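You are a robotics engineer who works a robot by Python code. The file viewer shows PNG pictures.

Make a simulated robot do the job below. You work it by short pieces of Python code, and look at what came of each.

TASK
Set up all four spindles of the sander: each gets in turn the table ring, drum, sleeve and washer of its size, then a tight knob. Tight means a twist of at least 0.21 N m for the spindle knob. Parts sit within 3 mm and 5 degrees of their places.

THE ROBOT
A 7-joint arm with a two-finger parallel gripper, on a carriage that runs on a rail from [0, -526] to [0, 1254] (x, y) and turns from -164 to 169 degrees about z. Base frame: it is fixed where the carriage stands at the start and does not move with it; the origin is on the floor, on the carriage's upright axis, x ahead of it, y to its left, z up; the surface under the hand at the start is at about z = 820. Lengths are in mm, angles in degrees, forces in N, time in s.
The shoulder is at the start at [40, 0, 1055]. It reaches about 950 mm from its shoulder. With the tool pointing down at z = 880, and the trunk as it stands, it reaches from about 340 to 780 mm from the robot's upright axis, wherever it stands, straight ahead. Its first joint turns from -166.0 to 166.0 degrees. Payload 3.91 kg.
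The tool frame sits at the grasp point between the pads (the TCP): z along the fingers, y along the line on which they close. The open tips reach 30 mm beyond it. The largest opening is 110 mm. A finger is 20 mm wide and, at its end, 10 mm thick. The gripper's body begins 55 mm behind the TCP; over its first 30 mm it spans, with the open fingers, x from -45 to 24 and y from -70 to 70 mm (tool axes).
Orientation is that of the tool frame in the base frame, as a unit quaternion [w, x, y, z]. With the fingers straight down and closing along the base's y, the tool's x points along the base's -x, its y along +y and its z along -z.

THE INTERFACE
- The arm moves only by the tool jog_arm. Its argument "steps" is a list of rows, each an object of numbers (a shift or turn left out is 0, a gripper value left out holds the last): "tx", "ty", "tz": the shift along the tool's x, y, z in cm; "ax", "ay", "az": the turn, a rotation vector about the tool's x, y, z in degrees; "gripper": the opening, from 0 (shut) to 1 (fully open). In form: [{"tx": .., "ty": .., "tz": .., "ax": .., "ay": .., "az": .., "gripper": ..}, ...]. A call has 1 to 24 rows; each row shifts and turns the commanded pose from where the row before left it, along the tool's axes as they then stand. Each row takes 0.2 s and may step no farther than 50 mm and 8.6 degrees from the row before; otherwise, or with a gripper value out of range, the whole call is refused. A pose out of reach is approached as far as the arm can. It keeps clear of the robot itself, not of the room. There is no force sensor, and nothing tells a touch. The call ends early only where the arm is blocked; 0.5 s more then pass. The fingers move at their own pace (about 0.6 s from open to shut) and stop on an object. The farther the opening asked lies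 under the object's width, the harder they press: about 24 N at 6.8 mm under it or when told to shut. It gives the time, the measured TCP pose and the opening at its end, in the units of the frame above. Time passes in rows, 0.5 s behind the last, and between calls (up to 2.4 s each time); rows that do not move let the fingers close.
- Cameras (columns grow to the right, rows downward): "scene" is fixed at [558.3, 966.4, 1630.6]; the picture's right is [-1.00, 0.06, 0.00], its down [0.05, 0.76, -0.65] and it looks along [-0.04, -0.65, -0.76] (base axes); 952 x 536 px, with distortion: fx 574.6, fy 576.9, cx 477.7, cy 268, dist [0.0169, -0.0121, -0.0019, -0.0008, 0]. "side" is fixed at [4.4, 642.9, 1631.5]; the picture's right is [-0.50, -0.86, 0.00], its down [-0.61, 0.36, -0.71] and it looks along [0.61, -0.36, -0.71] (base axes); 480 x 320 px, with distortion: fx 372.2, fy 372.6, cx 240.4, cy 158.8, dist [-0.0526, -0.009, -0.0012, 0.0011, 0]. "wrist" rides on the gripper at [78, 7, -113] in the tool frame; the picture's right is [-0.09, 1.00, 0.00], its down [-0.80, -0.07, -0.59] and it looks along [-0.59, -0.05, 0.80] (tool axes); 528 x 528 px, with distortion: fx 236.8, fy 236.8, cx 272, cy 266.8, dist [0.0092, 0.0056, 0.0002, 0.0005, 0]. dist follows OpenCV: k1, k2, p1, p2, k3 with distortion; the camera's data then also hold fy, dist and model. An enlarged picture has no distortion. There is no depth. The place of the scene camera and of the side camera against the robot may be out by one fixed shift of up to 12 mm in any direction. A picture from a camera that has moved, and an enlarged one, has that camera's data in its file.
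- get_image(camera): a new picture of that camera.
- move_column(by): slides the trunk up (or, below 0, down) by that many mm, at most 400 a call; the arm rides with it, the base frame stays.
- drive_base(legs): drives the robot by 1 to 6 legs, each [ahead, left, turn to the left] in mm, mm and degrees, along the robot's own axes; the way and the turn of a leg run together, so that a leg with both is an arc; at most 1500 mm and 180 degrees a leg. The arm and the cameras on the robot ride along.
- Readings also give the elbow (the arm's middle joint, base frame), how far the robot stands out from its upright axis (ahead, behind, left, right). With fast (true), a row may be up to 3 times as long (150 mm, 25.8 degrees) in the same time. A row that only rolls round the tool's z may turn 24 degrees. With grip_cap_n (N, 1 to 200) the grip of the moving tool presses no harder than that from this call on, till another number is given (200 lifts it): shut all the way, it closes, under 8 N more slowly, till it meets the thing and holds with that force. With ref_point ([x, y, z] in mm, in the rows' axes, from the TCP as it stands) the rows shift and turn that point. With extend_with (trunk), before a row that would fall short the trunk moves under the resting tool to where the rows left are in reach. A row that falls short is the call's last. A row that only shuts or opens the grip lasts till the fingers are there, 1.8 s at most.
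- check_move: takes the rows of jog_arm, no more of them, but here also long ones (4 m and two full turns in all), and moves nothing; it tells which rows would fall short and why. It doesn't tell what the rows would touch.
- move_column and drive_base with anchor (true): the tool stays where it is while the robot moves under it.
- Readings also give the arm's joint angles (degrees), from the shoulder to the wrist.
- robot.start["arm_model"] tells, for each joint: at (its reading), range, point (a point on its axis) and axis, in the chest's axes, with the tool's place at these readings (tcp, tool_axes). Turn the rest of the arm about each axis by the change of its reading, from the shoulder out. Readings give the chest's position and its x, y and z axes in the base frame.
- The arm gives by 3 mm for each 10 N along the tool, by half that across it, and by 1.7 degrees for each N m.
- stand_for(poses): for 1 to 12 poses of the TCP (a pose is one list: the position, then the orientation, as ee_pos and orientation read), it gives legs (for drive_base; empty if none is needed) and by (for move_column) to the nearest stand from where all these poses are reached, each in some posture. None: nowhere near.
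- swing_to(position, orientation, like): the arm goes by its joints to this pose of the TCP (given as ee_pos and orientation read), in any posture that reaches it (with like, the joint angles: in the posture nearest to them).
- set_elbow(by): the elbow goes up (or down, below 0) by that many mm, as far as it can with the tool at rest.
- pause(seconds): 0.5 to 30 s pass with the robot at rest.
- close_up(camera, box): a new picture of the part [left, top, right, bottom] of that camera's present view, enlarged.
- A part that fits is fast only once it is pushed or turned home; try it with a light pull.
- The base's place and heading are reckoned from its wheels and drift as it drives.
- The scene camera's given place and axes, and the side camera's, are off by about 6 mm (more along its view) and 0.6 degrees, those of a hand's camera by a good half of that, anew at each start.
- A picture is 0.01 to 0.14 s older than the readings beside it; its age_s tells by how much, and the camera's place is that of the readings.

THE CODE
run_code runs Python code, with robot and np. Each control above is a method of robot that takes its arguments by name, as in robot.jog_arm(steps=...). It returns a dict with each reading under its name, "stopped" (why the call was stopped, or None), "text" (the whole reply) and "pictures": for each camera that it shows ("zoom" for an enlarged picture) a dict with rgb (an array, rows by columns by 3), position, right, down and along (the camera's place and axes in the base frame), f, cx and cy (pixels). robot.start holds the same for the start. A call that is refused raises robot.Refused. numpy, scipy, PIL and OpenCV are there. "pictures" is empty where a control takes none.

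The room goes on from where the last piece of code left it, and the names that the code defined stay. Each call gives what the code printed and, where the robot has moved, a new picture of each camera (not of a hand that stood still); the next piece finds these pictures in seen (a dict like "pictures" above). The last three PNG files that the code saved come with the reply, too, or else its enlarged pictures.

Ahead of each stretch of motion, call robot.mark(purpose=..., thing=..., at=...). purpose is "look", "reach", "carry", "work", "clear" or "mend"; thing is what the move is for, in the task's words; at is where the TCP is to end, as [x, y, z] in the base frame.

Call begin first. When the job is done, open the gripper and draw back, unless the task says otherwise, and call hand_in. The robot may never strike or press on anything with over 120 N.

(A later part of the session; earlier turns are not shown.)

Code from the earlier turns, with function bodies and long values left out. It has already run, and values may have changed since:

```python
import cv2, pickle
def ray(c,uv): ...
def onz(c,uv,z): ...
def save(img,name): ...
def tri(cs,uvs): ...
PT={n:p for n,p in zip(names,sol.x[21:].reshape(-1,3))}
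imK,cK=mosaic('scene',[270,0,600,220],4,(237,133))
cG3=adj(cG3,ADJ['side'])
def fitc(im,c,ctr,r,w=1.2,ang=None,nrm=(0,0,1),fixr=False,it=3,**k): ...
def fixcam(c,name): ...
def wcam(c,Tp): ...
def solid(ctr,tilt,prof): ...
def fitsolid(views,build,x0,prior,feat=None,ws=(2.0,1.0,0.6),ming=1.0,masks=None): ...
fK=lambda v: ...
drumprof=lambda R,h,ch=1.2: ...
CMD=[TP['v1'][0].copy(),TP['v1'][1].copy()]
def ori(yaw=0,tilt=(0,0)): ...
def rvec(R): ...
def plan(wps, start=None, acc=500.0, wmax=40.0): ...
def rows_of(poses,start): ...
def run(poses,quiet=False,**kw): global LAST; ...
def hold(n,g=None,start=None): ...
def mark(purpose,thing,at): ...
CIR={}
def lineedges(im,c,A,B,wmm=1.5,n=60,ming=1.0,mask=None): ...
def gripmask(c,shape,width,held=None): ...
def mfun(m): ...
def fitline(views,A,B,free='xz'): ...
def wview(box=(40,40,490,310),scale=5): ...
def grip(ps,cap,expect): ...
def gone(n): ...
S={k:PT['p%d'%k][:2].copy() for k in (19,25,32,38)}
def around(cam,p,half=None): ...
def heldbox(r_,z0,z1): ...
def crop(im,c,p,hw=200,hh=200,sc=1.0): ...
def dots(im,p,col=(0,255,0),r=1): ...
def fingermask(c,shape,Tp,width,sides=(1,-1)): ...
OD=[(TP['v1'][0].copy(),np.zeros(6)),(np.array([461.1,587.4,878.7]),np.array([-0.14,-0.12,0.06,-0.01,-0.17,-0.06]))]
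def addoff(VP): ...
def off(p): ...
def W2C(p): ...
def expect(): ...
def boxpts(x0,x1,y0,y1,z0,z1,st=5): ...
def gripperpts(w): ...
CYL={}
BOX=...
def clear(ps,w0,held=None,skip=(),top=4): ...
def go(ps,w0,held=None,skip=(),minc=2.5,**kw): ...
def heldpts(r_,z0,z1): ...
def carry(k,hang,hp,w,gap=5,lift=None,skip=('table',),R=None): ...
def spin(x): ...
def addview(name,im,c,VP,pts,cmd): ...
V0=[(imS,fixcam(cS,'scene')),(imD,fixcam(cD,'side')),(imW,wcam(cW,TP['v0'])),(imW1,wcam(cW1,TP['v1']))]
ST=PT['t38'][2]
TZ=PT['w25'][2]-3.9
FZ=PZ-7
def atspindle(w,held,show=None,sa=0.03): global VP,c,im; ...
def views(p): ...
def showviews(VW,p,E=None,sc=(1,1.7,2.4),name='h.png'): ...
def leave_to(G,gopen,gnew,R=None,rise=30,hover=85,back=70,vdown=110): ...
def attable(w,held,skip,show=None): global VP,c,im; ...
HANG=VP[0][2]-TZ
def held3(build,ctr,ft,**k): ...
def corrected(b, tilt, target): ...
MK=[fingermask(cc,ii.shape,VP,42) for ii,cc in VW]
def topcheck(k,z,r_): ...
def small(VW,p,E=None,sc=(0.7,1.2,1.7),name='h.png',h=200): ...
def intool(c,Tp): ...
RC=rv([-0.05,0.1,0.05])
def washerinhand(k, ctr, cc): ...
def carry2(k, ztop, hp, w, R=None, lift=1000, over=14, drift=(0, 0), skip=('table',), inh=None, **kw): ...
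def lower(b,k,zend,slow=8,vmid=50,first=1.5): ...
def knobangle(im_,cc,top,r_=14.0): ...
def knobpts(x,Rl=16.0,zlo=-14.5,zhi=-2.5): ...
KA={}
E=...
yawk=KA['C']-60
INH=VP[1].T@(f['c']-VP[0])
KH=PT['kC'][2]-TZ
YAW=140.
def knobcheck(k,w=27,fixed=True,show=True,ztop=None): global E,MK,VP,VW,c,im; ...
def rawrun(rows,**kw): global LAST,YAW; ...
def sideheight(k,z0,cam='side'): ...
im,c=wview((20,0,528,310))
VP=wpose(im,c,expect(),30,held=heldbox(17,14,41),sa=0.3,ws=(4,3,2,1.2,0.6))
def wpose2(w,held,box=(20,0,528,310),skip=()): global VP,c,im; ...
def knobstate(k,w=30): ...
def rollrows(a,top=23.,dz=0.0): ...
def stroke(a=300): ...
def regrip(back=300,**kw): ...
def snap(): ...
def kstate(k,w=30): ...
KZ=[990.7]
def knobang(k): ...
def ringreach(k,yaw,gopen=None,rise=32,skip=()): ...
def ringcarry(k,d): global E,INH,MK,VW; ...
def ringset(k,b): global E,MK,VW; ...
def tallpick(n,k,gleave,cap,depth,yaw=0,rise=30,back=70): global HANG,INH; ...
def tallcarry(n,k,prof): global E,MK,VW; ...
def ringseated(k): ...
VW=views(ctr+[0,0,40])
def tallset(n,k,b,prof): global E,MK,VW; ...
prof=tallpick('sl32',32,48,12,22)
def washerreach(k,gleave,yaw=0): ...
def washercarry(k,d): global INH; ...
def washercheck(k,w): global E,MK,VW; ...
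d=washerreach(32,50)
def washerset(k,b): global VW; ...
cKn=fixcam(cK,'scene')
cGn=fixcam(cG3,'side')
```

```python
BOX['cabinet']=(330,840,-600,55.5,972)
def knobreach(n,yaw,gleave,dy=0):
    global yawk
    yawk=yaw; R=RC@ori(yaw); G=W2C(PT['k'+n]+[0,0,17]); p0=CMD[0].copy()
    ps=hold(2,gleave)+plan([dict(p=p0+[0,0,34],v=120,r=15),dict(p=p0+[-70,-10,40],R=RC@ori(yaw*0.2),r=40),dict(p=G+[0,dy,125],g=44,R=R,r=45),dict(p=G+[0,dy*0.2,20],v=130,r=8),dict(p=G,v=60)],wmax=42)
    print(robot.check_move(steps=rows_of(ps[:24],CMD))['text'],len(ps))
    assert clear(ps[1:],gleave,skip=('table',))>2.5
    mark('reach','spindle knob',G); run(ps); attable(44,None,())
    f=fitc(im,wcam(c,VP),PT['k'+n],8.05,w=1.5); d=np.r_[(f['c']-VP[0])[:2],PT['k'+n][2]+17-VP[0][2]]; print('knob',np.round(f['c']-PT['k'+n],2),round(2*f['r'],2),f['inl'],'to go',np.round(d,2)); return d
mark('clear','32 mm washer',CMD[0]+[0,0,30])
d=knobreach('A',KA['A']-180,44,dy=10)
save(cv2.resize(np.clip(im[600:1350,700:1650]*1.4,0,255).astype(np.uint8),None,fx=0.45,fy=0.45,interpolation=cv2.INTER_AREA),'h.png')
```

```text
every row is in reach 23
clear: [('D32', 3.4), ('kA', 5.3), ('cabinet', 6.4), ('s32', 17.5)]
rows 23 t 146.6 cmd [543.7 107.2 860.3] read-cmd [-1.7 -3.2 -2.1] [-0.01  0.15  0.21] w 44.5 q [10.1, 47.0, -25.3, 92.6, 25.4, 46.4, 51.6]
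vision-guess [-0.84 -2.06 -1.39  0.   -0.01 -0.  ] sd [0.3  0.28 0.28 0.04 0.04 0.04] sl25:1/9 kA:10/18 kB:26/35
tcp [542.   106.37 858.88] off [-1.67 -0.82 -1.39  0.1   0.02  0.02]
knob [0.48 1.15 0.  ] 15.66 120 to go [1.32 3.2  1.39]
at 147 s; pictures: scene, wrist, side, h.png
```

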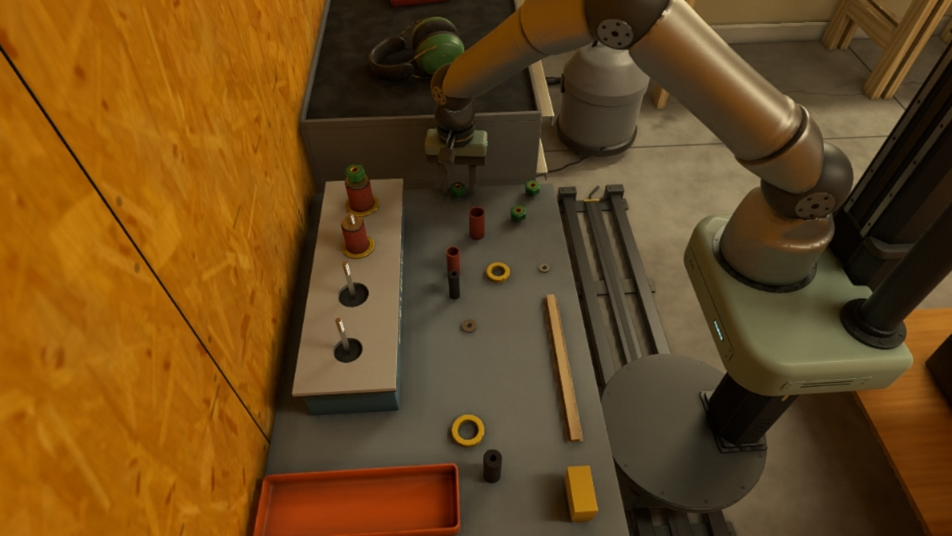

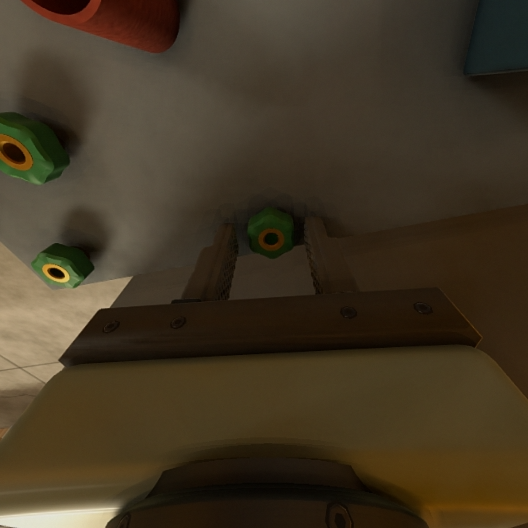

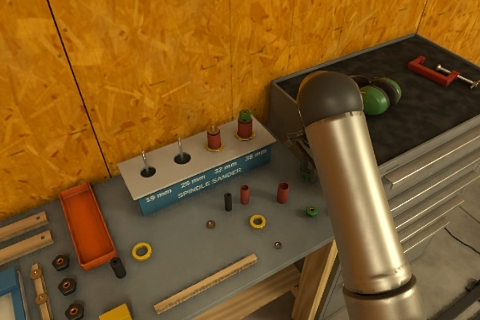

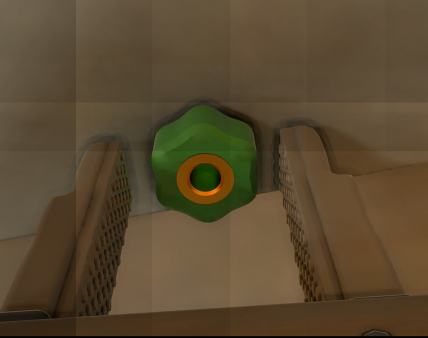

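```python
def attable(w,held,skip,show=None):
    wpose2(w,held,box=(0,0,528,310),skip=skip); addoff(VP); print('tcp',np.round(VP[0],2),'off',np.round(OD[-1][1],2))
OD.pop(); attable(44,None,())
f=fitc(im,wcam(c,VP),PT['kA'],8.05,w=1.5); d=np.r_[(f['c']-VP[0])[:2],PT['kA'][2]+17-VP[0][2]]; print('knob',np.round(f['c']-PT['kA'],2),round(2*f['r'],2),f['inl'],'to go',np.round(d,2))
ii,cc=around('scene',PT['kA']+[0,0,40]); save(crop(ii,cc,PT['kA']+[0,0,40],250,250,1.0)*1.6,'h.png')
```

```text
vision-guess [-0.02  0.03  0.15 -0.01  0.08  0.01] sd [0.09 0.09 0.16 0.07 0.06 0.04] sl25:25/25 sl25:13/13 kA:80/80 kB:80/80 kD:59/61
tcp [541.85 106.57 861.37] off [-1.82 -0.63  1.1   0.08  0.11  0.3 ]
knob [-0.03 -0.06  0.  ] 15.97 120 to go [ 0.96  1.79 -1.1 ]
at 147 s; pictures: h.png
```

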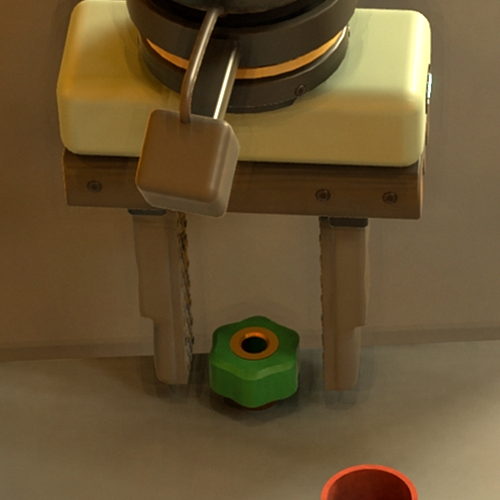

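```python
def knobcarry(n,k,d,yawend,dy=0):
    global INH,YAW,VW,MK
    grip(plan([dict(p=CMD[0]+d,v=15)]),200,30)
    attable(30,heldbox(17,14,41),('k'+n,))
    f=fitc(im,wcam(c,VP),np.r_[VP[0][:2],PT['k'+n][2]],8.05,w=1.5); INH=VP[1].T@(f['c']-VP[0]); print('knob top in tool',np.round(INH,2),round(2*f['r'],2),f['inl'])
    gone('k'+n); CYL.pop('k'+n); YAW=yawend; mark('carry','spindle knob',[*S[k],1012])
    p0=CMD[0].copy(); Rn=RC@ori(YAW); tgt=W2C(np.r_[S[k],ST+4+KH]-Rn@INH); dd=np.r_[tgt[:2]-p0[:2],0]; L=np.linalg.norm(dd); dd/=L; Y=lambda u:RC@ori(yawk+(YAW-yawk)*u)
    pa=p0+[0,dy,0]+dd*15; pa[2]=985; pb=tgt-dd*75; pb[2]=tgt[2]+24; pm=(pa+pb)/2+[0,0,12]
    ps=plan([dict(p=p0+[0,dy*0.25,30],v=100,r=15),dict(p=pa,R=Y(0.12 if dy else 0.25),r=45),dict(p=pm,R=Y(0.5),r=40),dict(p=pb,R=Y(0.8),r=35),dict(p=tgt+[0,0,16],R=Rn,r=12),dict(p=tgt,v=60)],wmax=42.5)
    print(len(ps)); go(ps,30,heldpts(16,17,40),skip=('table',))
    wpose2(30,heldbox(17,14,41)); addoff(VP); top=VP[0]+VP[1]@INH
    f=fitc(im,wcam(c,VP),top,8.05,w=1.2); print('top by wrist',np.round(f['c'],2),round(2*f['r'],2),f['inl'],'spindle',np.round(S[k],2))
    VW=views(top); obs=[]
    for ii,cc in VW:
        g=fitc(ii,cc,f['c'],8.05,w=1.0); print('  ',np.round(g['c'],2),round(2*g['r'],2),g['inl'])
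    small(VW,top-[0,0,12],None,sc=(0.9,1.8,2.6)); return f['c']
top=knobcarry('A',32,d,110.,dy=20)
```

```text
rows 3 t 147.6 cmd [544.6 109.  859.2] read-cmd [-2.4 -3.3 -0.8] [-0.01  0.15 -0.28] w 29.9 q [9.8, 47.1, -25.3, 92.6, 25.6, 46.3, 52.1]
vision-guess [ 0.04 -0.04  0.06 -0.01  0.01 -0.02] sd [0.16 0.12 0.25 0.07 0.07 0.05] sl25:27/27 sl25:17/17 kB:80/80 kD:56/57
tcp [542.9  108.16 859.35] off [-1.73 -0.83  0.18  0.08  0.1  -0.2 ]
knob top in tool [ 0.34 -0.06 16.08] 15.96 120
29
clear: [('s32', 3.1), ('cabinet', 7.1), ('D32', 22.7), ('K38', 37.1)]
rows 15 t 151.0 cmd [ 612.5  202.8 1029.7] read-cmd [-0.7 -1.8 -1.1] [-0.19 -0.   -0.2 ] w 29.2 q [12.9, 35.3, -5.1, 78.4, 2.9, 66.5, -25.2]
rows 14 t 154.2 cmd [ 715.6  320.8 1030.3] read-cmd [-0.9 -1.  -1.2] [-0.11 -0.13 -0.1 ] w 29.2 q [11.2, 51.0, 16.5, 51.1, -13.2, 79.3, -107.7]
vision-guess [ 0.04 -0.06 -0.07 -0.15 -0.15  0.  ] sd [0.06 0.08 0.11 0.02 0.02 0.02] r19:74/75 dr19:80/80 sl19:79/80 sl25:76/80 sl19:80/80 w19:80/80 sl25:80/80 w25:80/80 p25:17/18 K38:80/80 pl_near:43/43 pl_far:67/67
top by wrist [ 714.38  320.04 1015.01] 15.9 120 spindle [714.43 320.1 ]
   [ 714.38  320.04 1015.01] 15.91 120
   [ 714.26  320.55 1015.01] 16.06 120
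   [ 713.98  320.54 1015.01] 15.99 95
at 154 s; pictures: scene, wrist, side, h.png
```

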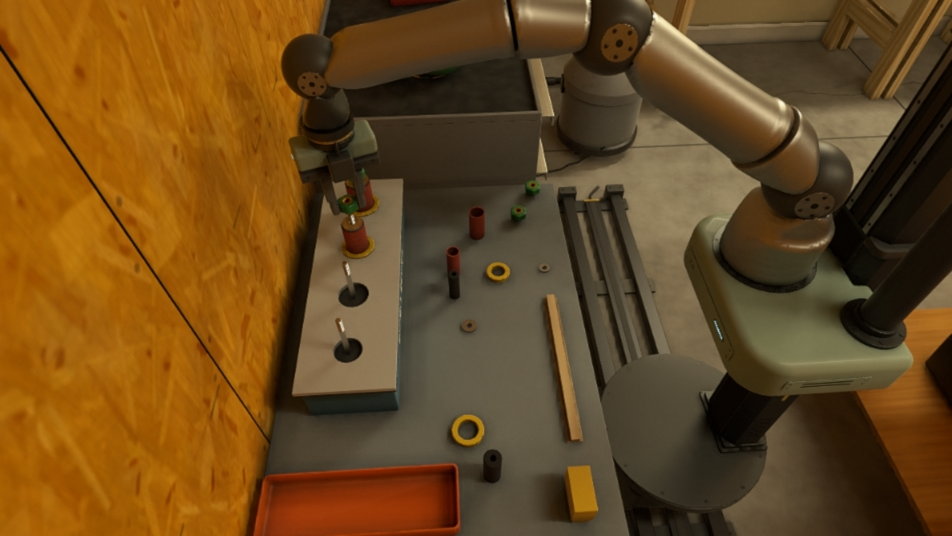

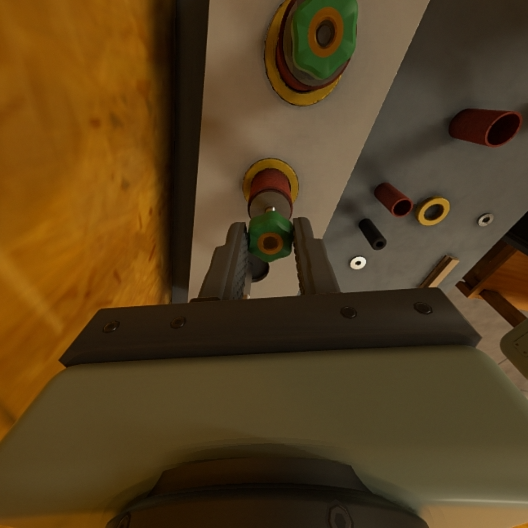

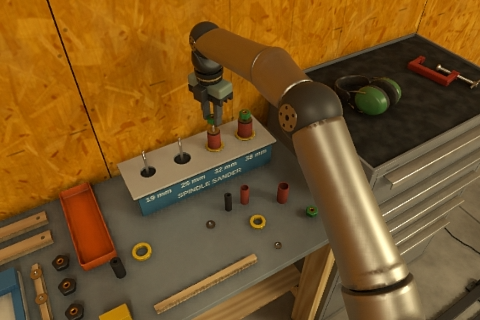

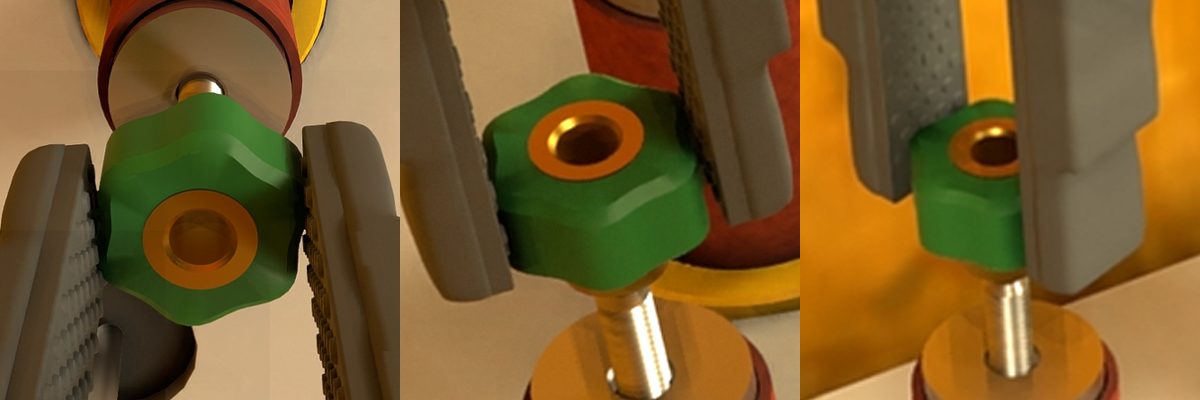

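```python
def kheight(k):
    zs=[]
    for cam in ('side','scene'):
        ii,cc=around(cam,[*S[k],KZ[0]]); best=None
        for dz in (0,-1.2,1.2):
            f=fitc(ii,cc,[*S[k],KZ[0]+dz],8.05,w=1.0)
            if f is not None and abs(f['r']-8.0)<0.25 and (best is None or f['inl']>best['inl']): best=f
        if best is None or best['inl']<65: continue
        d=ray(cc,best['uv'])[0]; t=((S[k]-cc['pos'][:2])@d[:2])/(d[:2]@d[:2]); zs.append((best['inl'],round(float((cc['pos']+t*d)[2]),2),cam))
    print('   knob top',zs)
    if zs: KZ[0]=max(zs)[1]; return KZ[0]
def kstate(k,w=30):
    wpose2(w,heldbox(17,14,41)); lag=rvec(VP[1]@CMD[1].T)[2]; print('  off',np.round(VP[0]-CMD[0],2),'tcp',np.round(VP[0],2),'LAG',round(lag,2)); a=knobang(k); z=kheight(k); snap()
    return dict(lag=lag,ang=a,z=z)
STRIP=[]; KZ=[995.3]
lower([714.3,320.2,1014.7],32,992.8,slow=6,first=3)
st=kstate(32)
assert abs(st['z']-995.3)<1.0
mark('work','spindle knob',CMD[0]-[0,0,4])
rawrun(rollrows(270)); KZ[0]-=0.94; st=kstate(32)
save(np.hstack(STRIP),'h.png')
```

```text
correct [ 0.13 -0.1   0.  ] drop 21.9
rows 6 t 155.6 cmd [ 715.7  320.7 1008.4] read-cmd [-1.3 -1.4  1.6] [-0.11 -0.13 -0.26] w 29.2 q [11.4, 51.6, 16.4, 53.2, -13.2, 76.7, -107.5]
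vision-guess [ 0.03 -0.03 -0.03 -0.04 -0.17 -0.  ] sd [0.06 0.08 0.11 0.03 0.02 0.02] r19:75/76 dr19:79/79 sl19:76/80 sl25:61/64 sl19:80/80 w19:79/80 sl25:54/54 w25:80/80 p25:23/26 K38:66/66 strip_a:12/12 pl_near:42/42 pl_far:62/62
  off [-1.43 -0.26  3.25] tcp [ 714.27  320.44 1011.63] LAG -0.16
   lobe angle in hand [[0.98, -12.0, 15.0, 0.9], [0.97, -12.0, 14.8, 0.9]]
   knob top [(102, 995.24, 'side'), (120, 995.18, 'scene')]
rows 14 t 158.8 yaw -160.0 cmd [ 715.7  320.7 1008.4] read-cmd [-2.1 -2.2  1.5] [ 0.07 -0.21  0.1 ] w 29.2 q [-10.0, 54.1, -33.1, 53.3, 26.8, 78.8, 143.8]
vision-guess [ 0.04  0.01 -0.02  0.02 -0.19 -0.  ] sd [0.08 0.12 0.07 0.03 0.03 0.02] sl19:27/27 r25:56/56 sl19:13/13 p19:29/34 w25:80/80 p25:58/71 K38:80/80 strip_a:15/15 pl_near:54/54 pl_far:66/78 pl_38:64/66
  off [-1.67 -0.89  2.22] tcp [ 714.03  319.8  1010.6 ] LAG 0.91
   lobe angle in hand [[0.89, -11.5, 15.0, 0.9], [0.92, -12.0, 14.9, 0.9]]
   knob top [(96, 994.3, 'side')]
at 159 s; pictures: scene, wrist, side, h.png
```

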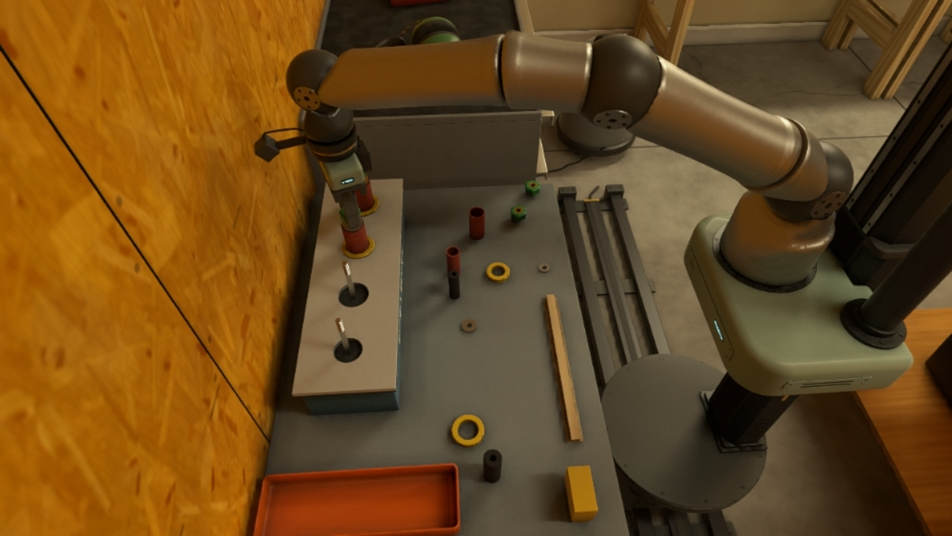

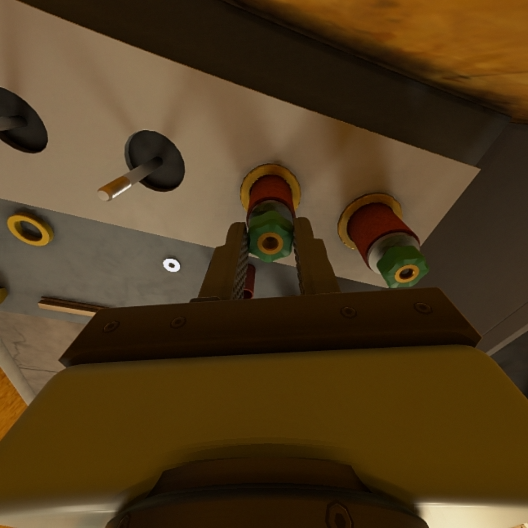

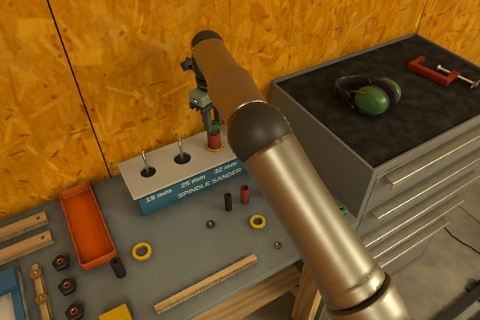

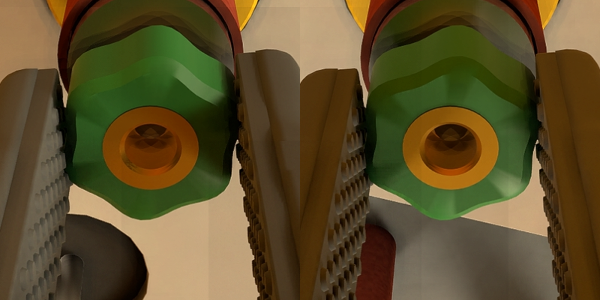

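```python
def regrip(back=300,dz=0.0,**kw):
    return rawrun([dict(gripper=42/110)]+rollrows(-back,dz=dz)+[dict(),dict(gripper=0)],**kw)
def fixinh(k):
    INH[2]=VP[0][2]-KZ[0]; INH[:2]=0
def screw(k,n,dz0):
    for i in range(n):
        regrip(dz=dz0 if i==0 else 0); stroke(); KZ[0]-=1.04; z=kheight(k)
screw(32,3,-1.5)
regrip(); STRIP=[]
wpose2(30,heldbox(17,14,41)); kheight(32); fixinh(32); print(INH); a0=knobang(32); snap()
rem=(KZ[0]-990.22)/1.25*360; print('left',rem)
save(np.hstack(STRIP),'h.png')
```

```text
rows 18 t 163.3 yaw 140.0 cmd [ 715.7  320.7 1009.9] read-cmd [-1.1 -1.  -2.4] [0.02 0.15 0.07] w 29.2 q [13.9, 52.6, 22.1, 52.9, -18.0, 77.5, -135.7]
rows 15 t 166.7 yaw -160.0 cmd [ 715.7  320.7 1008.8] read-cmd [-0.2 -2.2 -2.1] [ 0.07 -0.21 -0.13] w 29.2 q [-10.9, 54.7, -35.2, 53.5, 28.7, 78.8, 143.2]
   knob top [(94, 993.24, 'side')]
rows 18 t 171.6 yaw 140.0 cmd [ 715.7  320.7 1008.8] read-cmd [-0.3 -2.4 -2.3] [-0.27  0.02 -0.18] w 29.2 q [13.8, 52.4, 22.0, 53.4, -18.0, 77.0, -135.4]
rows 15 t 175.0 yaw -160.0 cmd [ 715.7  320.7 1007.8] read-cmd [-1.  -2.4 -2. ] [ 0.18 -0.19 -0.35] w 29.2 q [-10.7, 54.6, -34.9, 53.7, 28.5, 78.6, 143.3]
   knob top [(93, 992.23, 'side')]
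rows 18 t 180.1 yaw 140.0 cmd [ 715.7  320.7 1007.8] read-cmd [-1.  -1.8 -0.9] [-0.02  0.05 -0.14] w 29.2 q [14.0, 52.6, 22.4, 53.1, -18.1, 77.3, -135.4]
rows 15 t 183.5 yaw -160.0 cmd [ 715.7  320.7 1006.8] read-cmd [ 0.3 -1.8 -0.1] [-0.06 -0.12 -0.13] w 29.2 q [-10.7, 54.6, -34.8, 53.6, 28.2, 78.6, 143.3]
   knob top [(100, 991.24, 'side')]
rows 18 t 188.3 yaw 140.0 cmd [ 715.7  320.7 1006.8] read-cmd [-0.9 -1.7 -1.7] [-0.02  0.05 -0.04] w 29.2 q [14.1, 52.7, 22.5, 53.2, -18.3, 77.2, -135.3]
vision-guess [-0.   -0.04  0.   -0.05  0.06 -0.  ] sd [0.05 0.08 0.08 0.03 0.02 0.01] r19:36/40 sl19:73/80 sl25:76/80 sl19:80/80 p19:23/23 sl25:80/80 p25:38/39 kD:80/80 K38:80/80 pl_near:51/51 pl_far:86/86 pl_38:51/51
   knob top [(119, 991.18, 'side'), (101, 991.15, 'scene')]
[ 0.         0.        15.6130403]
   lobe angle in hand [[0.97, -13.5, 15.0, 0.9], [0.99, -13.0, 14.9, 0.9]]
left 276.47999999997774
at 188 s; pictures: scene, wrist, side, h.png
```

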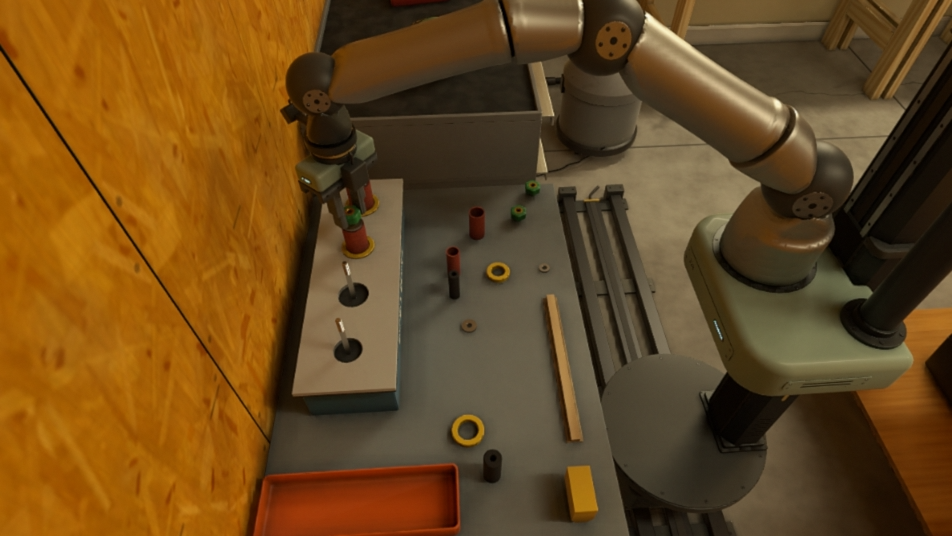

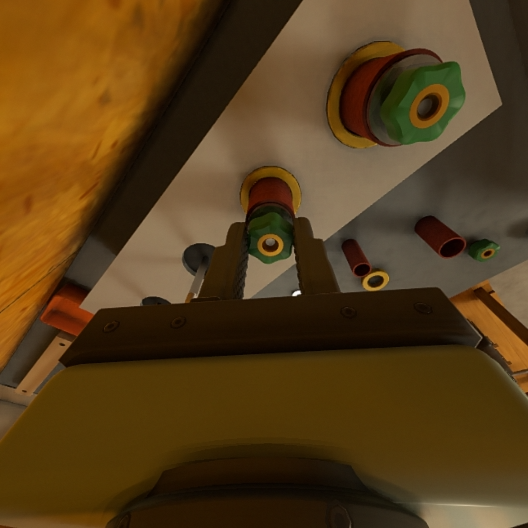

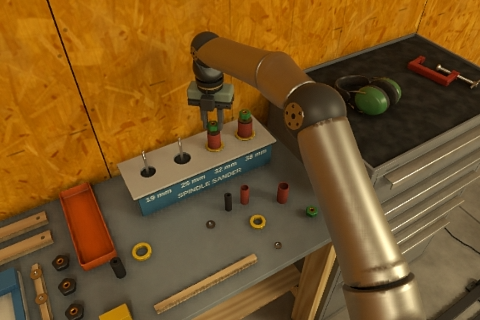

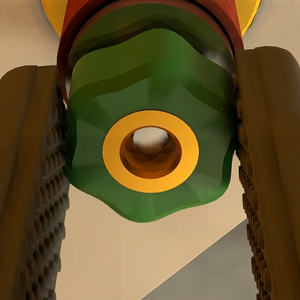

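```python
def tighten(k,first,a0,nmax=6,step=8):
    stroke(first); KZ[0]-=first/360*1.25; st=kstate(k); base=st
    for i in range(nmax):
        slip=(st['ang']-a0+30)%60-30
        if st['lag']>1.35 or slip>12: break
        rawrun(rollrows(step)); st=kstate(k)
    save(np.hstack(STRIP[-4:]),'h.png'); return st
st=tighten(32,260,a0)
```

```text
rows 14 t 191.5 yaw -120.0 cmd [ 715.7  320.7 1005.8] read-cmd [-1.  -1.4 -0.4] [ 0.11 -0.2  -0.15] w 29.2 q [-8.0, 53.3, -27.9, 54.0, 22.8, 77.0, 105.6]
vision-guess [ 1.08  0.23 -0.06 -0.    0.18 -0.  ] sd [0.1  0.15 0.28 0.06 0.04 0.03] r19:12/28 dr19:50/54 sl19:37/58 sl19:9/25 w19:42/47 w25:26/28 p25:71/78 strip_a:6/16 pl_near:38/46 pl_far:61/61
  off [-0.02  0.08  0.15] tcp [ 715.67  320.78 1006.  ] LAG 0.5
   lobe angle in hand [[0.88, -13.0, 14.9, 0.9], [0.96, -13.0, 15.0, 0.9]]
   knob top [(100, 990.3, 'scene')]
rows 1 t 192.0 yaw -128.0 cmd [ 715.7  320.7 1005.8] read-cmd [-0.9 -1.4 -0.4] [ 0.15 -0.31 -0.1 ] w 29.2 q [-8.6, 53.6, -29.3, 53.9, 23.9, 77.2, 113.2]
vision-guess [ 0.6   0.15 -0.09 -0.02 -0.04 -0.01] sd [0.09 0.16 0.12 0.05 0.04 0.02] r19:15/32 dr19:51/61 sl19:47/56 sl19:14/16 w19:7/9 w25:9/10 p25:71/76 pl_near:53/53 pl_far:61/61 pl_38:29/29
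  off [-0.43 -0.04 -0.04] tcp [ 715.26  320.66 1005.81] LAG 0.62
   lobe angle in hand [[0.91, -13.0, 15.0, 0.9], [0.96, -13.5, 14.9, 0.9]]
   knob top [(108, 990.26, 'scene')]
rows 1 t 192.5 yaw -136.0 cmd [ 715.7  320.7 1005.8] read-cmd [-0.9 -1.4 -0.5] [ 0.14 -0.31 -0.  ] w 29.2 q [-9.2, 53.8, -30.6, 54.0, 24.9, 77.4, 120.5]
vision-guess [ 0.66  0.06 -0.03 -0.05 -0.02 -0.02] sd [0.1  0.16 0.11 0.05 0.04 0.02] r19:18/31 dr19:52/62 sl19:22/25 p19:7/9 w25:7/12 p25:70/79 strip_a:6/12 pl_near:54/54 pl_far:62/62 pl_38:46/47
  off [-0.37 -0.14 -0.01] tcp [ 715.33  320.56 1005.84] LAG 0.7
   lobe angle in hand [[0.89, -13.0, 15.0, 0.9], [0.97, -13.5, 14.9, 0.9]]
   knob top [(94, 990.18, 'scene')]
rows 1 t 193.0 yaw -144.0 cmd [ 715.7  320.7 1005.8] read-cmd [-0.8 -1.4 -0.5] [-0.06 -0.14  0.2 ] w 29.2 q [-9.7, 54.2, -32.0, 53.8, 26.0, 77.9, 127.9]
vision-guess [ 0.08 -0.05 -0.03 -0.06 -0.19 -0.01] sd [0.08 0.16 0.08 0.04 0.03 0.02] r19:18/18 dr19:78/78 p19:15/18 w25:80/80 p25:71/75 pl_near:51/51 pl_far:65/65 pl_38:50/50
  off [-0.86 -0.25 -0.05] tcp [ 714.83  320.45 1005.8 ] LAG 0.8
   lobe angle in hand [[0.92, -13.0, 15.0, 0.9], [0.98, -13.0, 14.9, 0.9]]
   knob top [(76, 990.05, 'side'), (70, 989.86, 'scene')]
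rows 1 t 193.5 yaw -152.0 cmd [ 715.7  320.7 1005.8] read-cmd [-0.7 -1.5 -0.5] [-0.17 -0.16  0.44] w 29.2 q [-10.2, 54.5, -33.3, 53.7, 27.0, 78.1, 135.3]
vision-guess [ 0.07 -0.   -0.03 -0.03 -0.16 -0.  ] sd [0.08 0.15 0.08 0.04 0.03 0.02] dr19:47/48 r25:11/13 p19:19/20 w25:80/80 p25:65/75 strip_a:12/12 pl_near:47/47 pl_far:68/70 pl_38:54/54
  off [-0.89 -0.38 -0.05] tcp [ 714.81  320.32 1005.8 ] LAG 1.14
   lobe angle in hand [[0.94, -13.0, 15.0, 0.9], [0.97, -13.0, 14.9, 0.9]]
   knob top []
rows 1 t 194.0 yaw -160.0 cmd [ 715.7  320.7 1005.8] read-cmd [-0.7 -1.5 -0.5] [ 0.16 -0.08  1.04] w 29.2 q [-10.6, 54.8, -34.5, 53.7, 28.1, 78.4, 142.3]
vision-guess [ 0.05  0.03 -0.02  0.03 -0.16 -0.  ] sd [0.09 0.13 0.07 0.03 0.03 0.02] sl19:25/25 r25:50/50 p19:25/31 w25:80/80 p25:56/71 K38:50/50 strip_a:11/11 pl_near:50/50 pl_far:72/78 pl_38:59/63
  off [-0.93 -0.58 -0.1 ] tcp [ 714.77  320.12 1005.75] LAG 1.36
   lobe angle in hand [[0.95, -13.0, 15.0, 0.9], [0.91, -13.0, 14.9, 0.9]]
   knob top [(96, 990.23, 'side')]
at 194 s; pictures: scene, wrist, side, h.png
```

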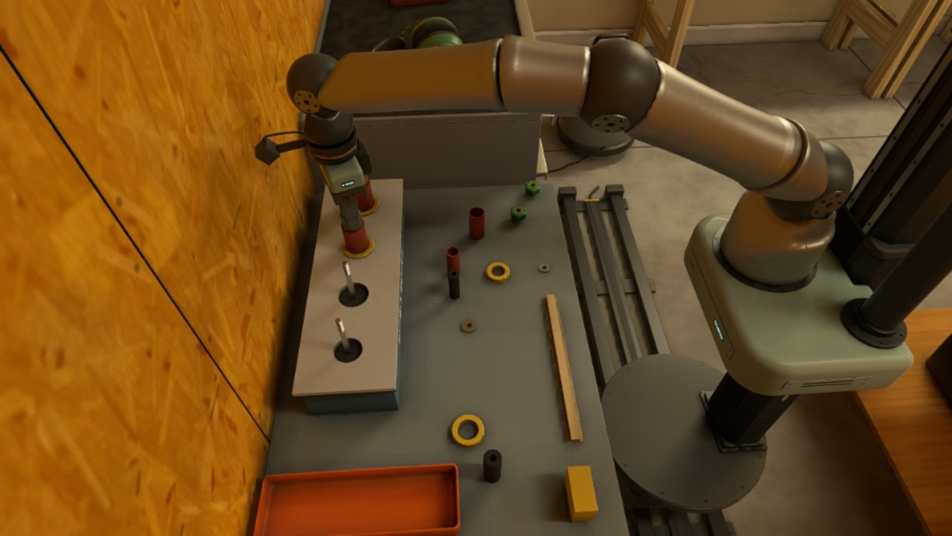

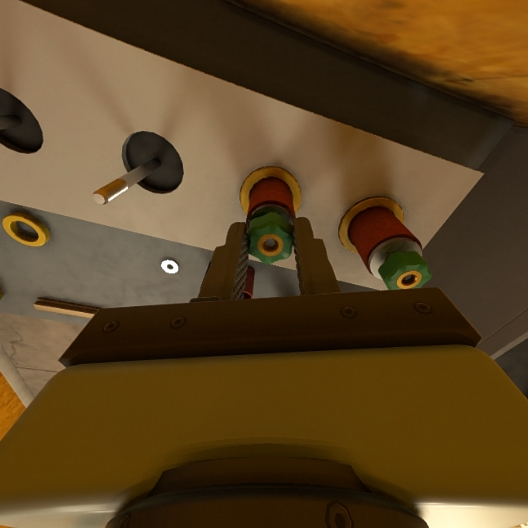

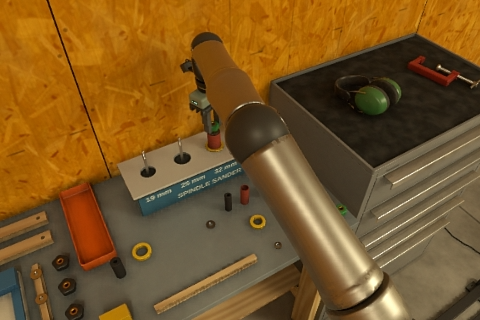

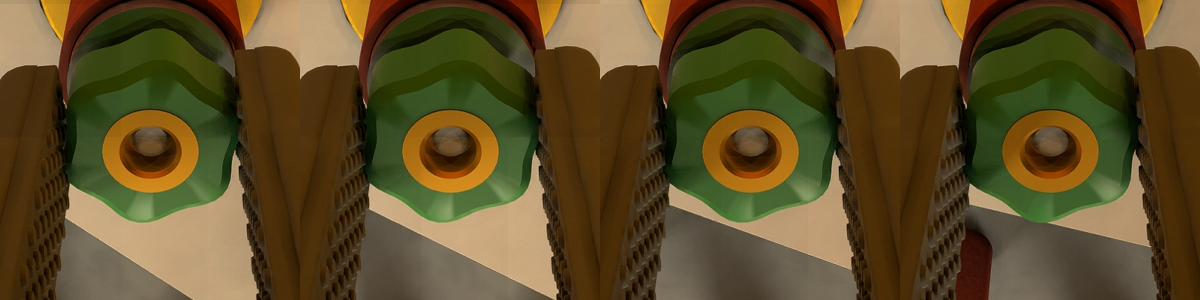

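```python
def knobdone(k):
    CYL['K%d'%k]=(*S[k],16,990.3); mark('clear','spindle knob',CMD[0]+[0,0,30])
    rawrun([dict(gripper=44/110)]); st=kstate(k,44); CIR['K%d'%k]=(np.r_[S[k]+[0.05,0.08],990.2],8.0); return st
def ringreach(k,yaw,rise=32):
    R=RC@ori(yaw); G=W2C(np.r_[PT['r%db'%k][:2],TZ+4.8+30]); p0=CMD[0].copy(); g=k+22+13; Y=lambda u:RC@ori(YAW+(yaw-YAW)*u)
    dd=np.r_[G[:2]-p0[:2],0]; dd/=np.linalg.norm(dd)
    ps=plan([dict(p=p0+[0,0,rise],v=120,r=12),dict(p=p0+[-55,0,rise+14]+dd*20,R=Y(0.22),r=35),dict(p=G+[0,0,125],g=g,R=Y(0.85),r=45),dict(p=G+[0,0,25],R=R,v=150,r=8),dict(p=G,v=60)],wmax=42.5)
    assert clear(ps,44,skip=('table',))>2.5
    mark('reach','%d mm table ring'%k,G); run(ps); attable(g,None,())
    d=np.r_[PT['r%db'%k][:2],TZ+34.8]-VP[0]; print('to go',np.round(d,2)); return d
st=knobdone(32)
d=ringreach(25,-60)
assert np.abs(d).max()<3.5
x=ringcarry(25,d)
```

```text
rows 1 t 194.6 yaw -160.0 cmd [ 715.7  320.7 1005.8] read-cmd [-0.7 -1.6 -0.4] [ 0.05 -0.1  -0.01] w 44.4 q [-10.7, 54.8, -34.6, 53.7, 28.3, 78.5, 143.2]
vision-guess [ 0.06  0.03 -0.01  0.03 -0.15 -0.  ] sd [0.09 0.12 0.07 0.03 0.03 0.02] sl19:55/55 r25:56/57 sl19:22/22 p19:27/33 w25:80/80 p25:56/73 K38:58/58 pl_near:50/50 pl_far:58/78 pl_38:62/65
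  off [-0.87 -0.72 -0.01] tcp [ 714.83  319.97 1005.84] LAG 0.14
   lobe angle in hand [[0.93, -12.0, 15.0, 0.9], [0.91, -12.0, 14.9, 0.9]]
   knob top [(118, 990.22, 'side')]
clear: [('K32', 5.5), ('r25', 6.4), ('wall', 11.2), ('D32', 12.1)]
rows 19 t 198.9 cmd [548.9 615.8 854.7] read-cmd [-1.1 -2.3  0.9] [ 0.01  0.06 -0.15] w 60.2 q [-33.1, 45.5, -10.4, 92.2, 10.8, 43.4, 78.3]
vision-guess [-0.05 -0.01  0.11 -0.03  0.08 -0.06] sd [0.07 0.06 0.16 0.06 0.06 0.06] r25:65/75 dr25:80/80 strip_a:46/46 strip_b:15/15
tcp [548.15 615.36 855.1 ] off [-0.74 -0.41  0.44 -0.05 -0.1  -0.12]
to go [-0.51 -0.81  0.07]
rows 3 t 200.2 cmd [548.4 615.4 854.7] read-cmd [-0.5 -1.8  0.4] [ 0.01  0.06 -0.15] w 46.4 q [-33.1, 45.5, -10.4, 92.2, 10.9, 43.4, 78.3]
vision-guess [-0.02  0.    0.17 -0.05  0.05 -0.04] sd [0.09 0.07 0.25 0.07 0.07 0.07] dr25:80/80 strip_a:45/45 strip_b:16/17
tcp [548.19 615.38 854.96] off [-0.18  0.02  0.24 -0.08 -0.09 -0.06]
ring bottom in tool [-0.31 -0.03 33.93] [(95, 111)]
clear: [('sander', 4.4), ('s25', 10.9), ('K32', 31.3), ('dr25', 34.7)]
rows 20 t 204.6 cmd [715.4 420.7 949.4] read-cmd [-1.  -2.4 -1.3] [ 0.05  0.01 -0.28] w 46.4 q [-4.9, 53.8, -1.3, 57.8, 1.1, 68.5, 4.3]
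vision-guess [-0.01  0.28  0.62  0.01 -0.01 -0.02] sd [0.07 0.2  0.31 0.08 0.08 0.04] p19:72/73 pl_near:61/61 pl_19:7/10
expected [714.58 419.82 915.15]
wrist [714.57 419.84 915.13   0.04  -0.03] [(109, 113)]
fixed [714.51 419.66 915.03   0.09  -0.33] [(63, 69), (97, 98)]
all [714.59 419.79 915.02   0.18  -0.37] [(110, 113), (65, 70), (98, 98)]
[714.3770435  420.08254648]
at 205 s; pictures: scene, wrist, side, h.png
```

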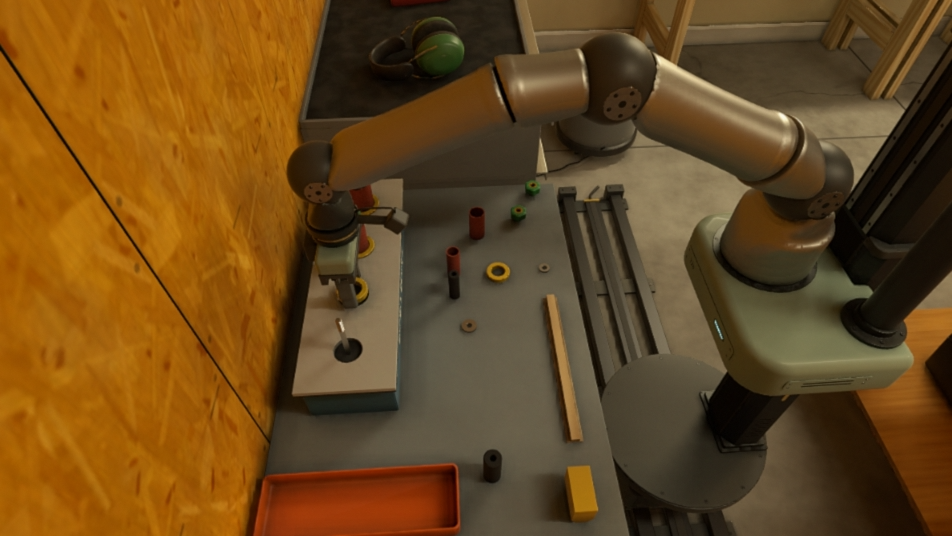

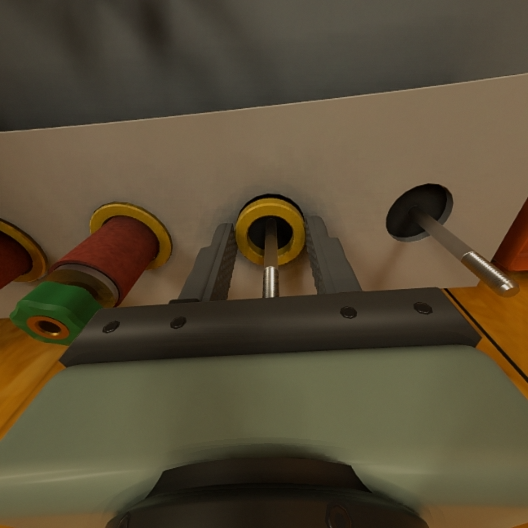

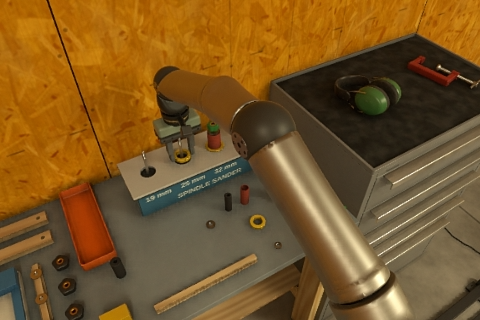

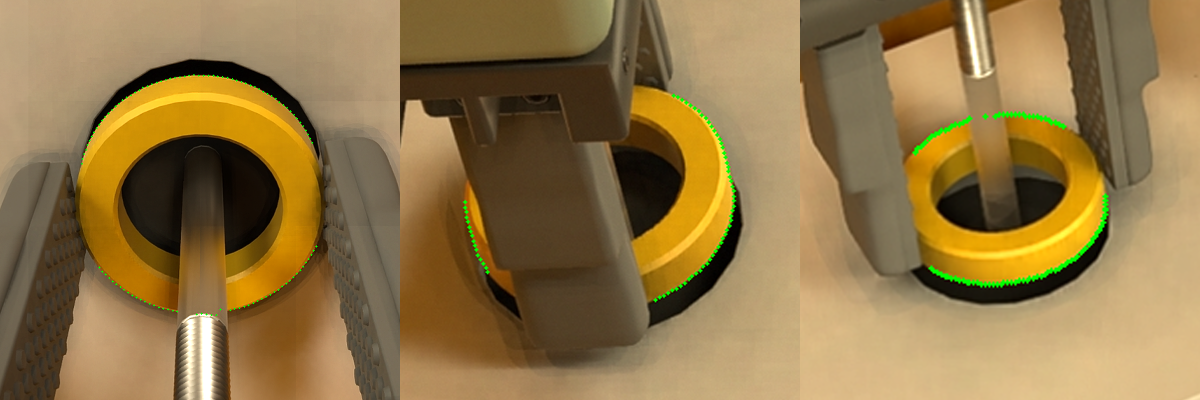

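```python
print('tray corner',onz(V0[0][1],[(1000,1825)],850),'block',onz(V0[0][1],[(1665,1838)],860))
ctr=ringset(25,[714.55,419.77,915.05])
assert np.abs(ctr[:2]-S[25]).max()<1.0 and ctr[2]<908.6
import shutil; shutil.copy('h.png','s.png')
mark('clear','25 mm table ring',CMD[0]+[0,0,30])
prof=tallpick('dr25',25,58,20,25)
t1,x1=ringseated(25); save(t1,'r.png'); CIR.pop('p25',None)
assert abs(x1[0]-911.65)<1.0
x=tallcarry('dr25',25,prof)
```

```text
tray corner [[565.38110409 673.2503563  850.        ]] block [[417.63394012 689.17341739 860.        ]]
correct [-0.17  0.31  0.  ] drop 8.46
rows 3 t 205.6 cmd [715.2 421.  940.9] read-cmd [-0.4 -1.1 -1.5] [ 0.05  0.01 -0.28] w 46.4 q [-4.9, 54.1, -1.3, 58.3, 1.2, 67.6, 4.3]
vision-guess [-0.01  0.24  0.53  0.   -0.   -0.02] sd [0.07 0.2  0.31 0.08 0.08 0.04] p19:74/74 pl_near:57/57 pl_19:4/9
ring bottom [714.51 420.95 907.11] top rim [([-0.49, 0.92], np.float64(30.93), 96), ([-0.01, 0.39], np.float64(32.04), 78), ([-0.48, 0.77], np.float64(30.87), 114)]
clear: [('sander', 3.5), ('dr25', 7.5), ('s25', 11.6), ('K32', 29.5)]
clear: [('dr25', 7.5), ('sander', 14.8), ('s25', 22.9), ('K32', 34.5)]
rows 19 t 210.2 cmd [518.  679.3 884.9] read-cmd [-0.3 -0.6 -0.3] [-0.06  0.13 -0.39] w 24.2 q [-32.3, 42.7, 1.0, 90.8, -1.0, 46.7, 34.3]
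Traceback (most recent call last):
  File "code59", line 3, in attable
    wpose2(w,held,box=(0,0,528,310),skip=skip); addoff(VP); print('tcp',np.round(VP[0],2),'off',np.round(OD[-1][1],2))
    ~~~~~~^^^^^^^^^^^^^^^^^^^^^^^^^^^^^^^^^^^^
  File "code42", line 8, in wpose2
    VP=wpose(im,c,g2,w,held=held,sa=0.08,ws=(1.2,0.6),skip=skip); return VP
  File "code17", line 52, in wpose
    nres=len(res(x))
             ~~~^^^
  File "code17", line 51, in res
    return np.r_[np.concatenate(r),x[:3]/sp*0.5,x[3:]/sa*0.5]
                 ~~~~~~~~~~~~~~^^^
ValueError: need at least one array to concatenate
at 210 s; pictures: scene, wrist, side, h.png, s.png
```

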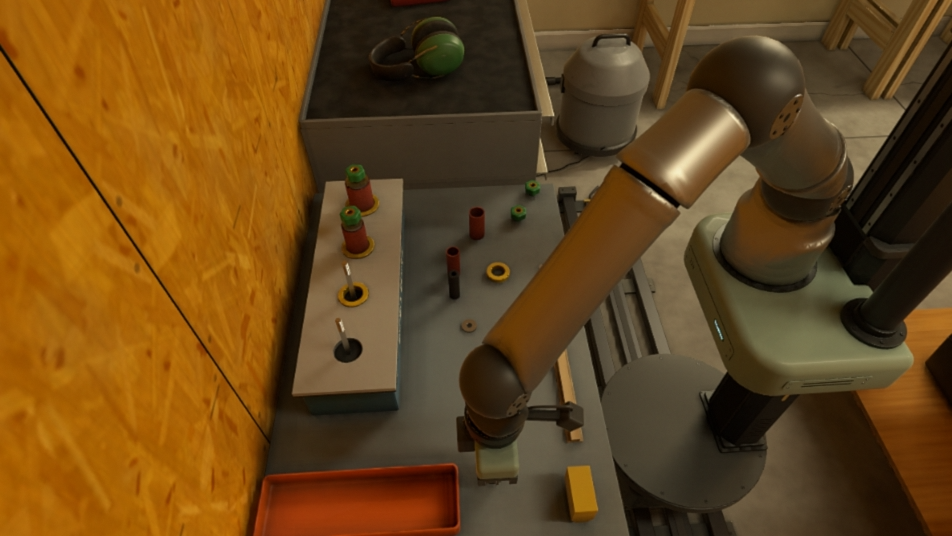

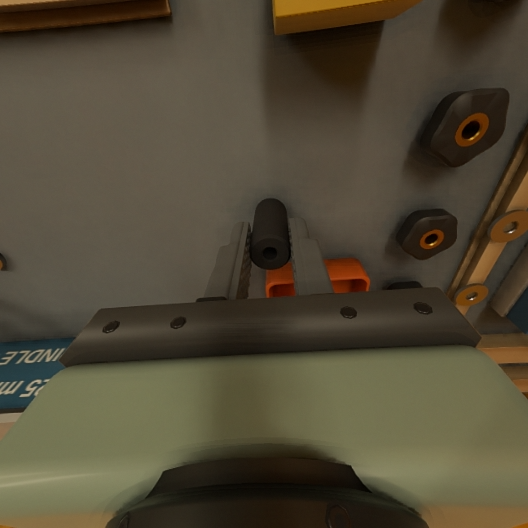

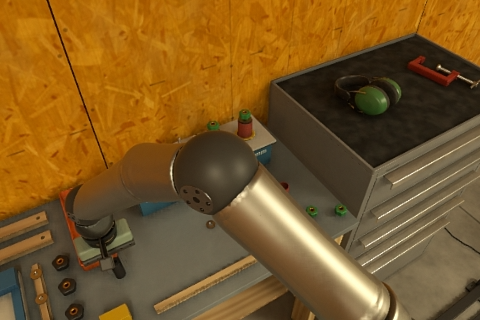

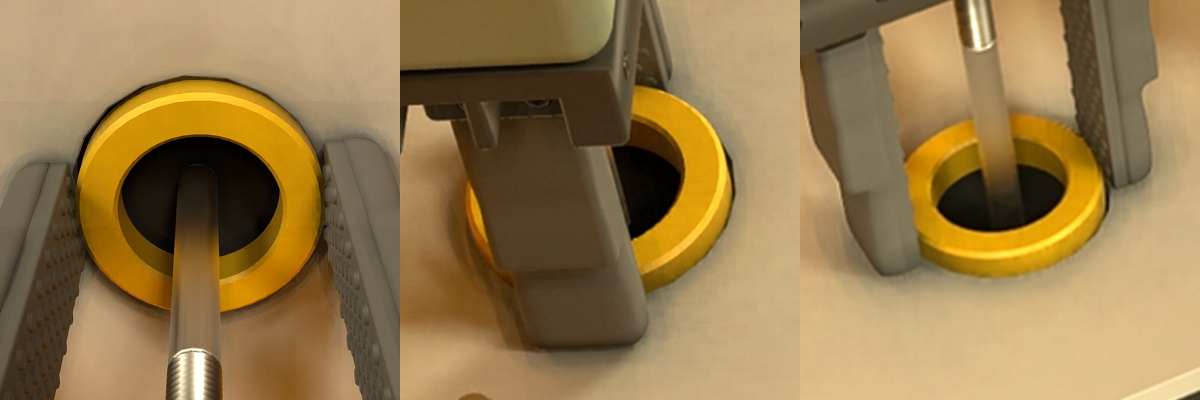

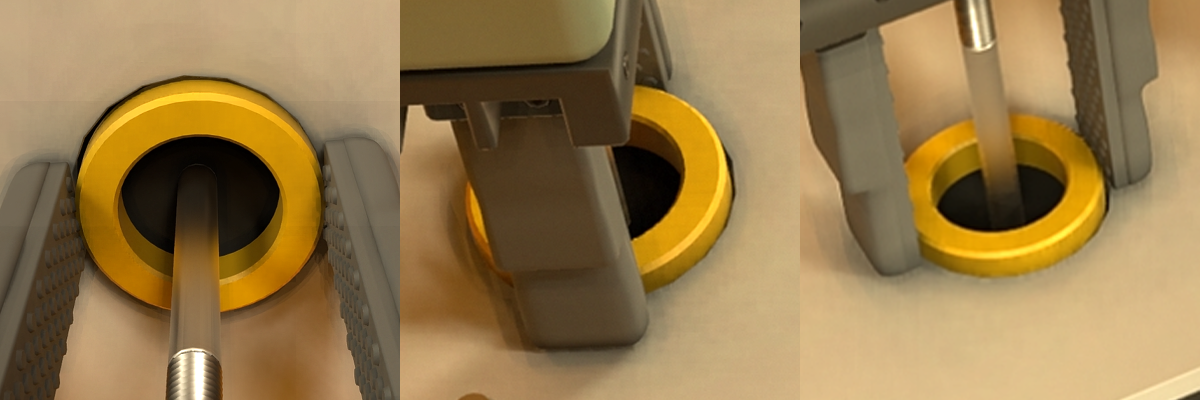

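```python
def attable(w,held,skip,show=None):
    global VP
    try: wpose2(w,held,box=(0,0,528,310),skip=skip); addoff(VP); print('tcp',np.round(VP[0],2),'off',np.round(OD[-1][1],2))
    except ValueError: VP=expect(); print('no landmarks; expected pose',np.round(VP[0],2))
VP=expect(); n='dr25'; xb=PT['dr25b']; prof=drumprof(xb[3],xb[4])
x,info,E=fitsolid([(im,wcam(c,VP))],lambda x:solid(x[:3],(0,0),prof),xb[:3],[3,3,1],fK,masks=[mfun(gripmask(c,im.shape,24))])
INH=VP[1].T@(x-VP[0]); HANG=INH[2]; print('bottom in tool',np.round(INH,2),info); gone(n); CYL.pop(n)
BOX['tray']=(562,830,670,850,850); BOX['block']=(350,420,686,790,880)
t1,x1=ringseated(25); save(t1,'r.png'); CIR.pop('p25',None)
assert abs(x1[0]-911.65)<1.0 and abs(HANG-64.8)<2
x=tallcarry('dr25',25,prof)
```

```text
bottom in tool [-0.83  0.04 65.47] [(89, 89)]
ring 25 top z, dx [911.6   -0.31] [(72, 106)]
clear: [('s25', 8.9), ('tray', 32.2), ('s19', 47.3), ('wall', 62.9)]
rows 14 t 213.5 cmd [ 714.9  420.9 1056.8] read-cmd [ 0.  -1.6 -1.2] [ 0.16  0.13 -0.28] w 0.0 q [-4.9, 50.5, -1.4, 46.7, 1.2, 83.1, 4.3]
vision-guess [-0.05  0.21 -0.26  0.14  0.11 -0.03] sd [0.11 0.15 0.1  0.05 0.04 0.02] dr19:10/12 sl19:26/27 p19:72/74 K38:6/10 K32:80/80 pl_near:88/88 pl_far:70/70
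expected [715.49 420.88 991.61]
wrist [714.76 421.96 991.64   0.56   0.05] [(6, 10)]
fixed [716.27 420.76 992.82   0.02   0.12] [(16, 24), (4, 7)]
all [717.3  420.13 992.2   -1.85  -1.78] [(5, 11), (15, 23), (4, 6)]
[714.3770435  420.08254648]
at 213 s; pictures: scene, wrist, side, r.png, h.png
```

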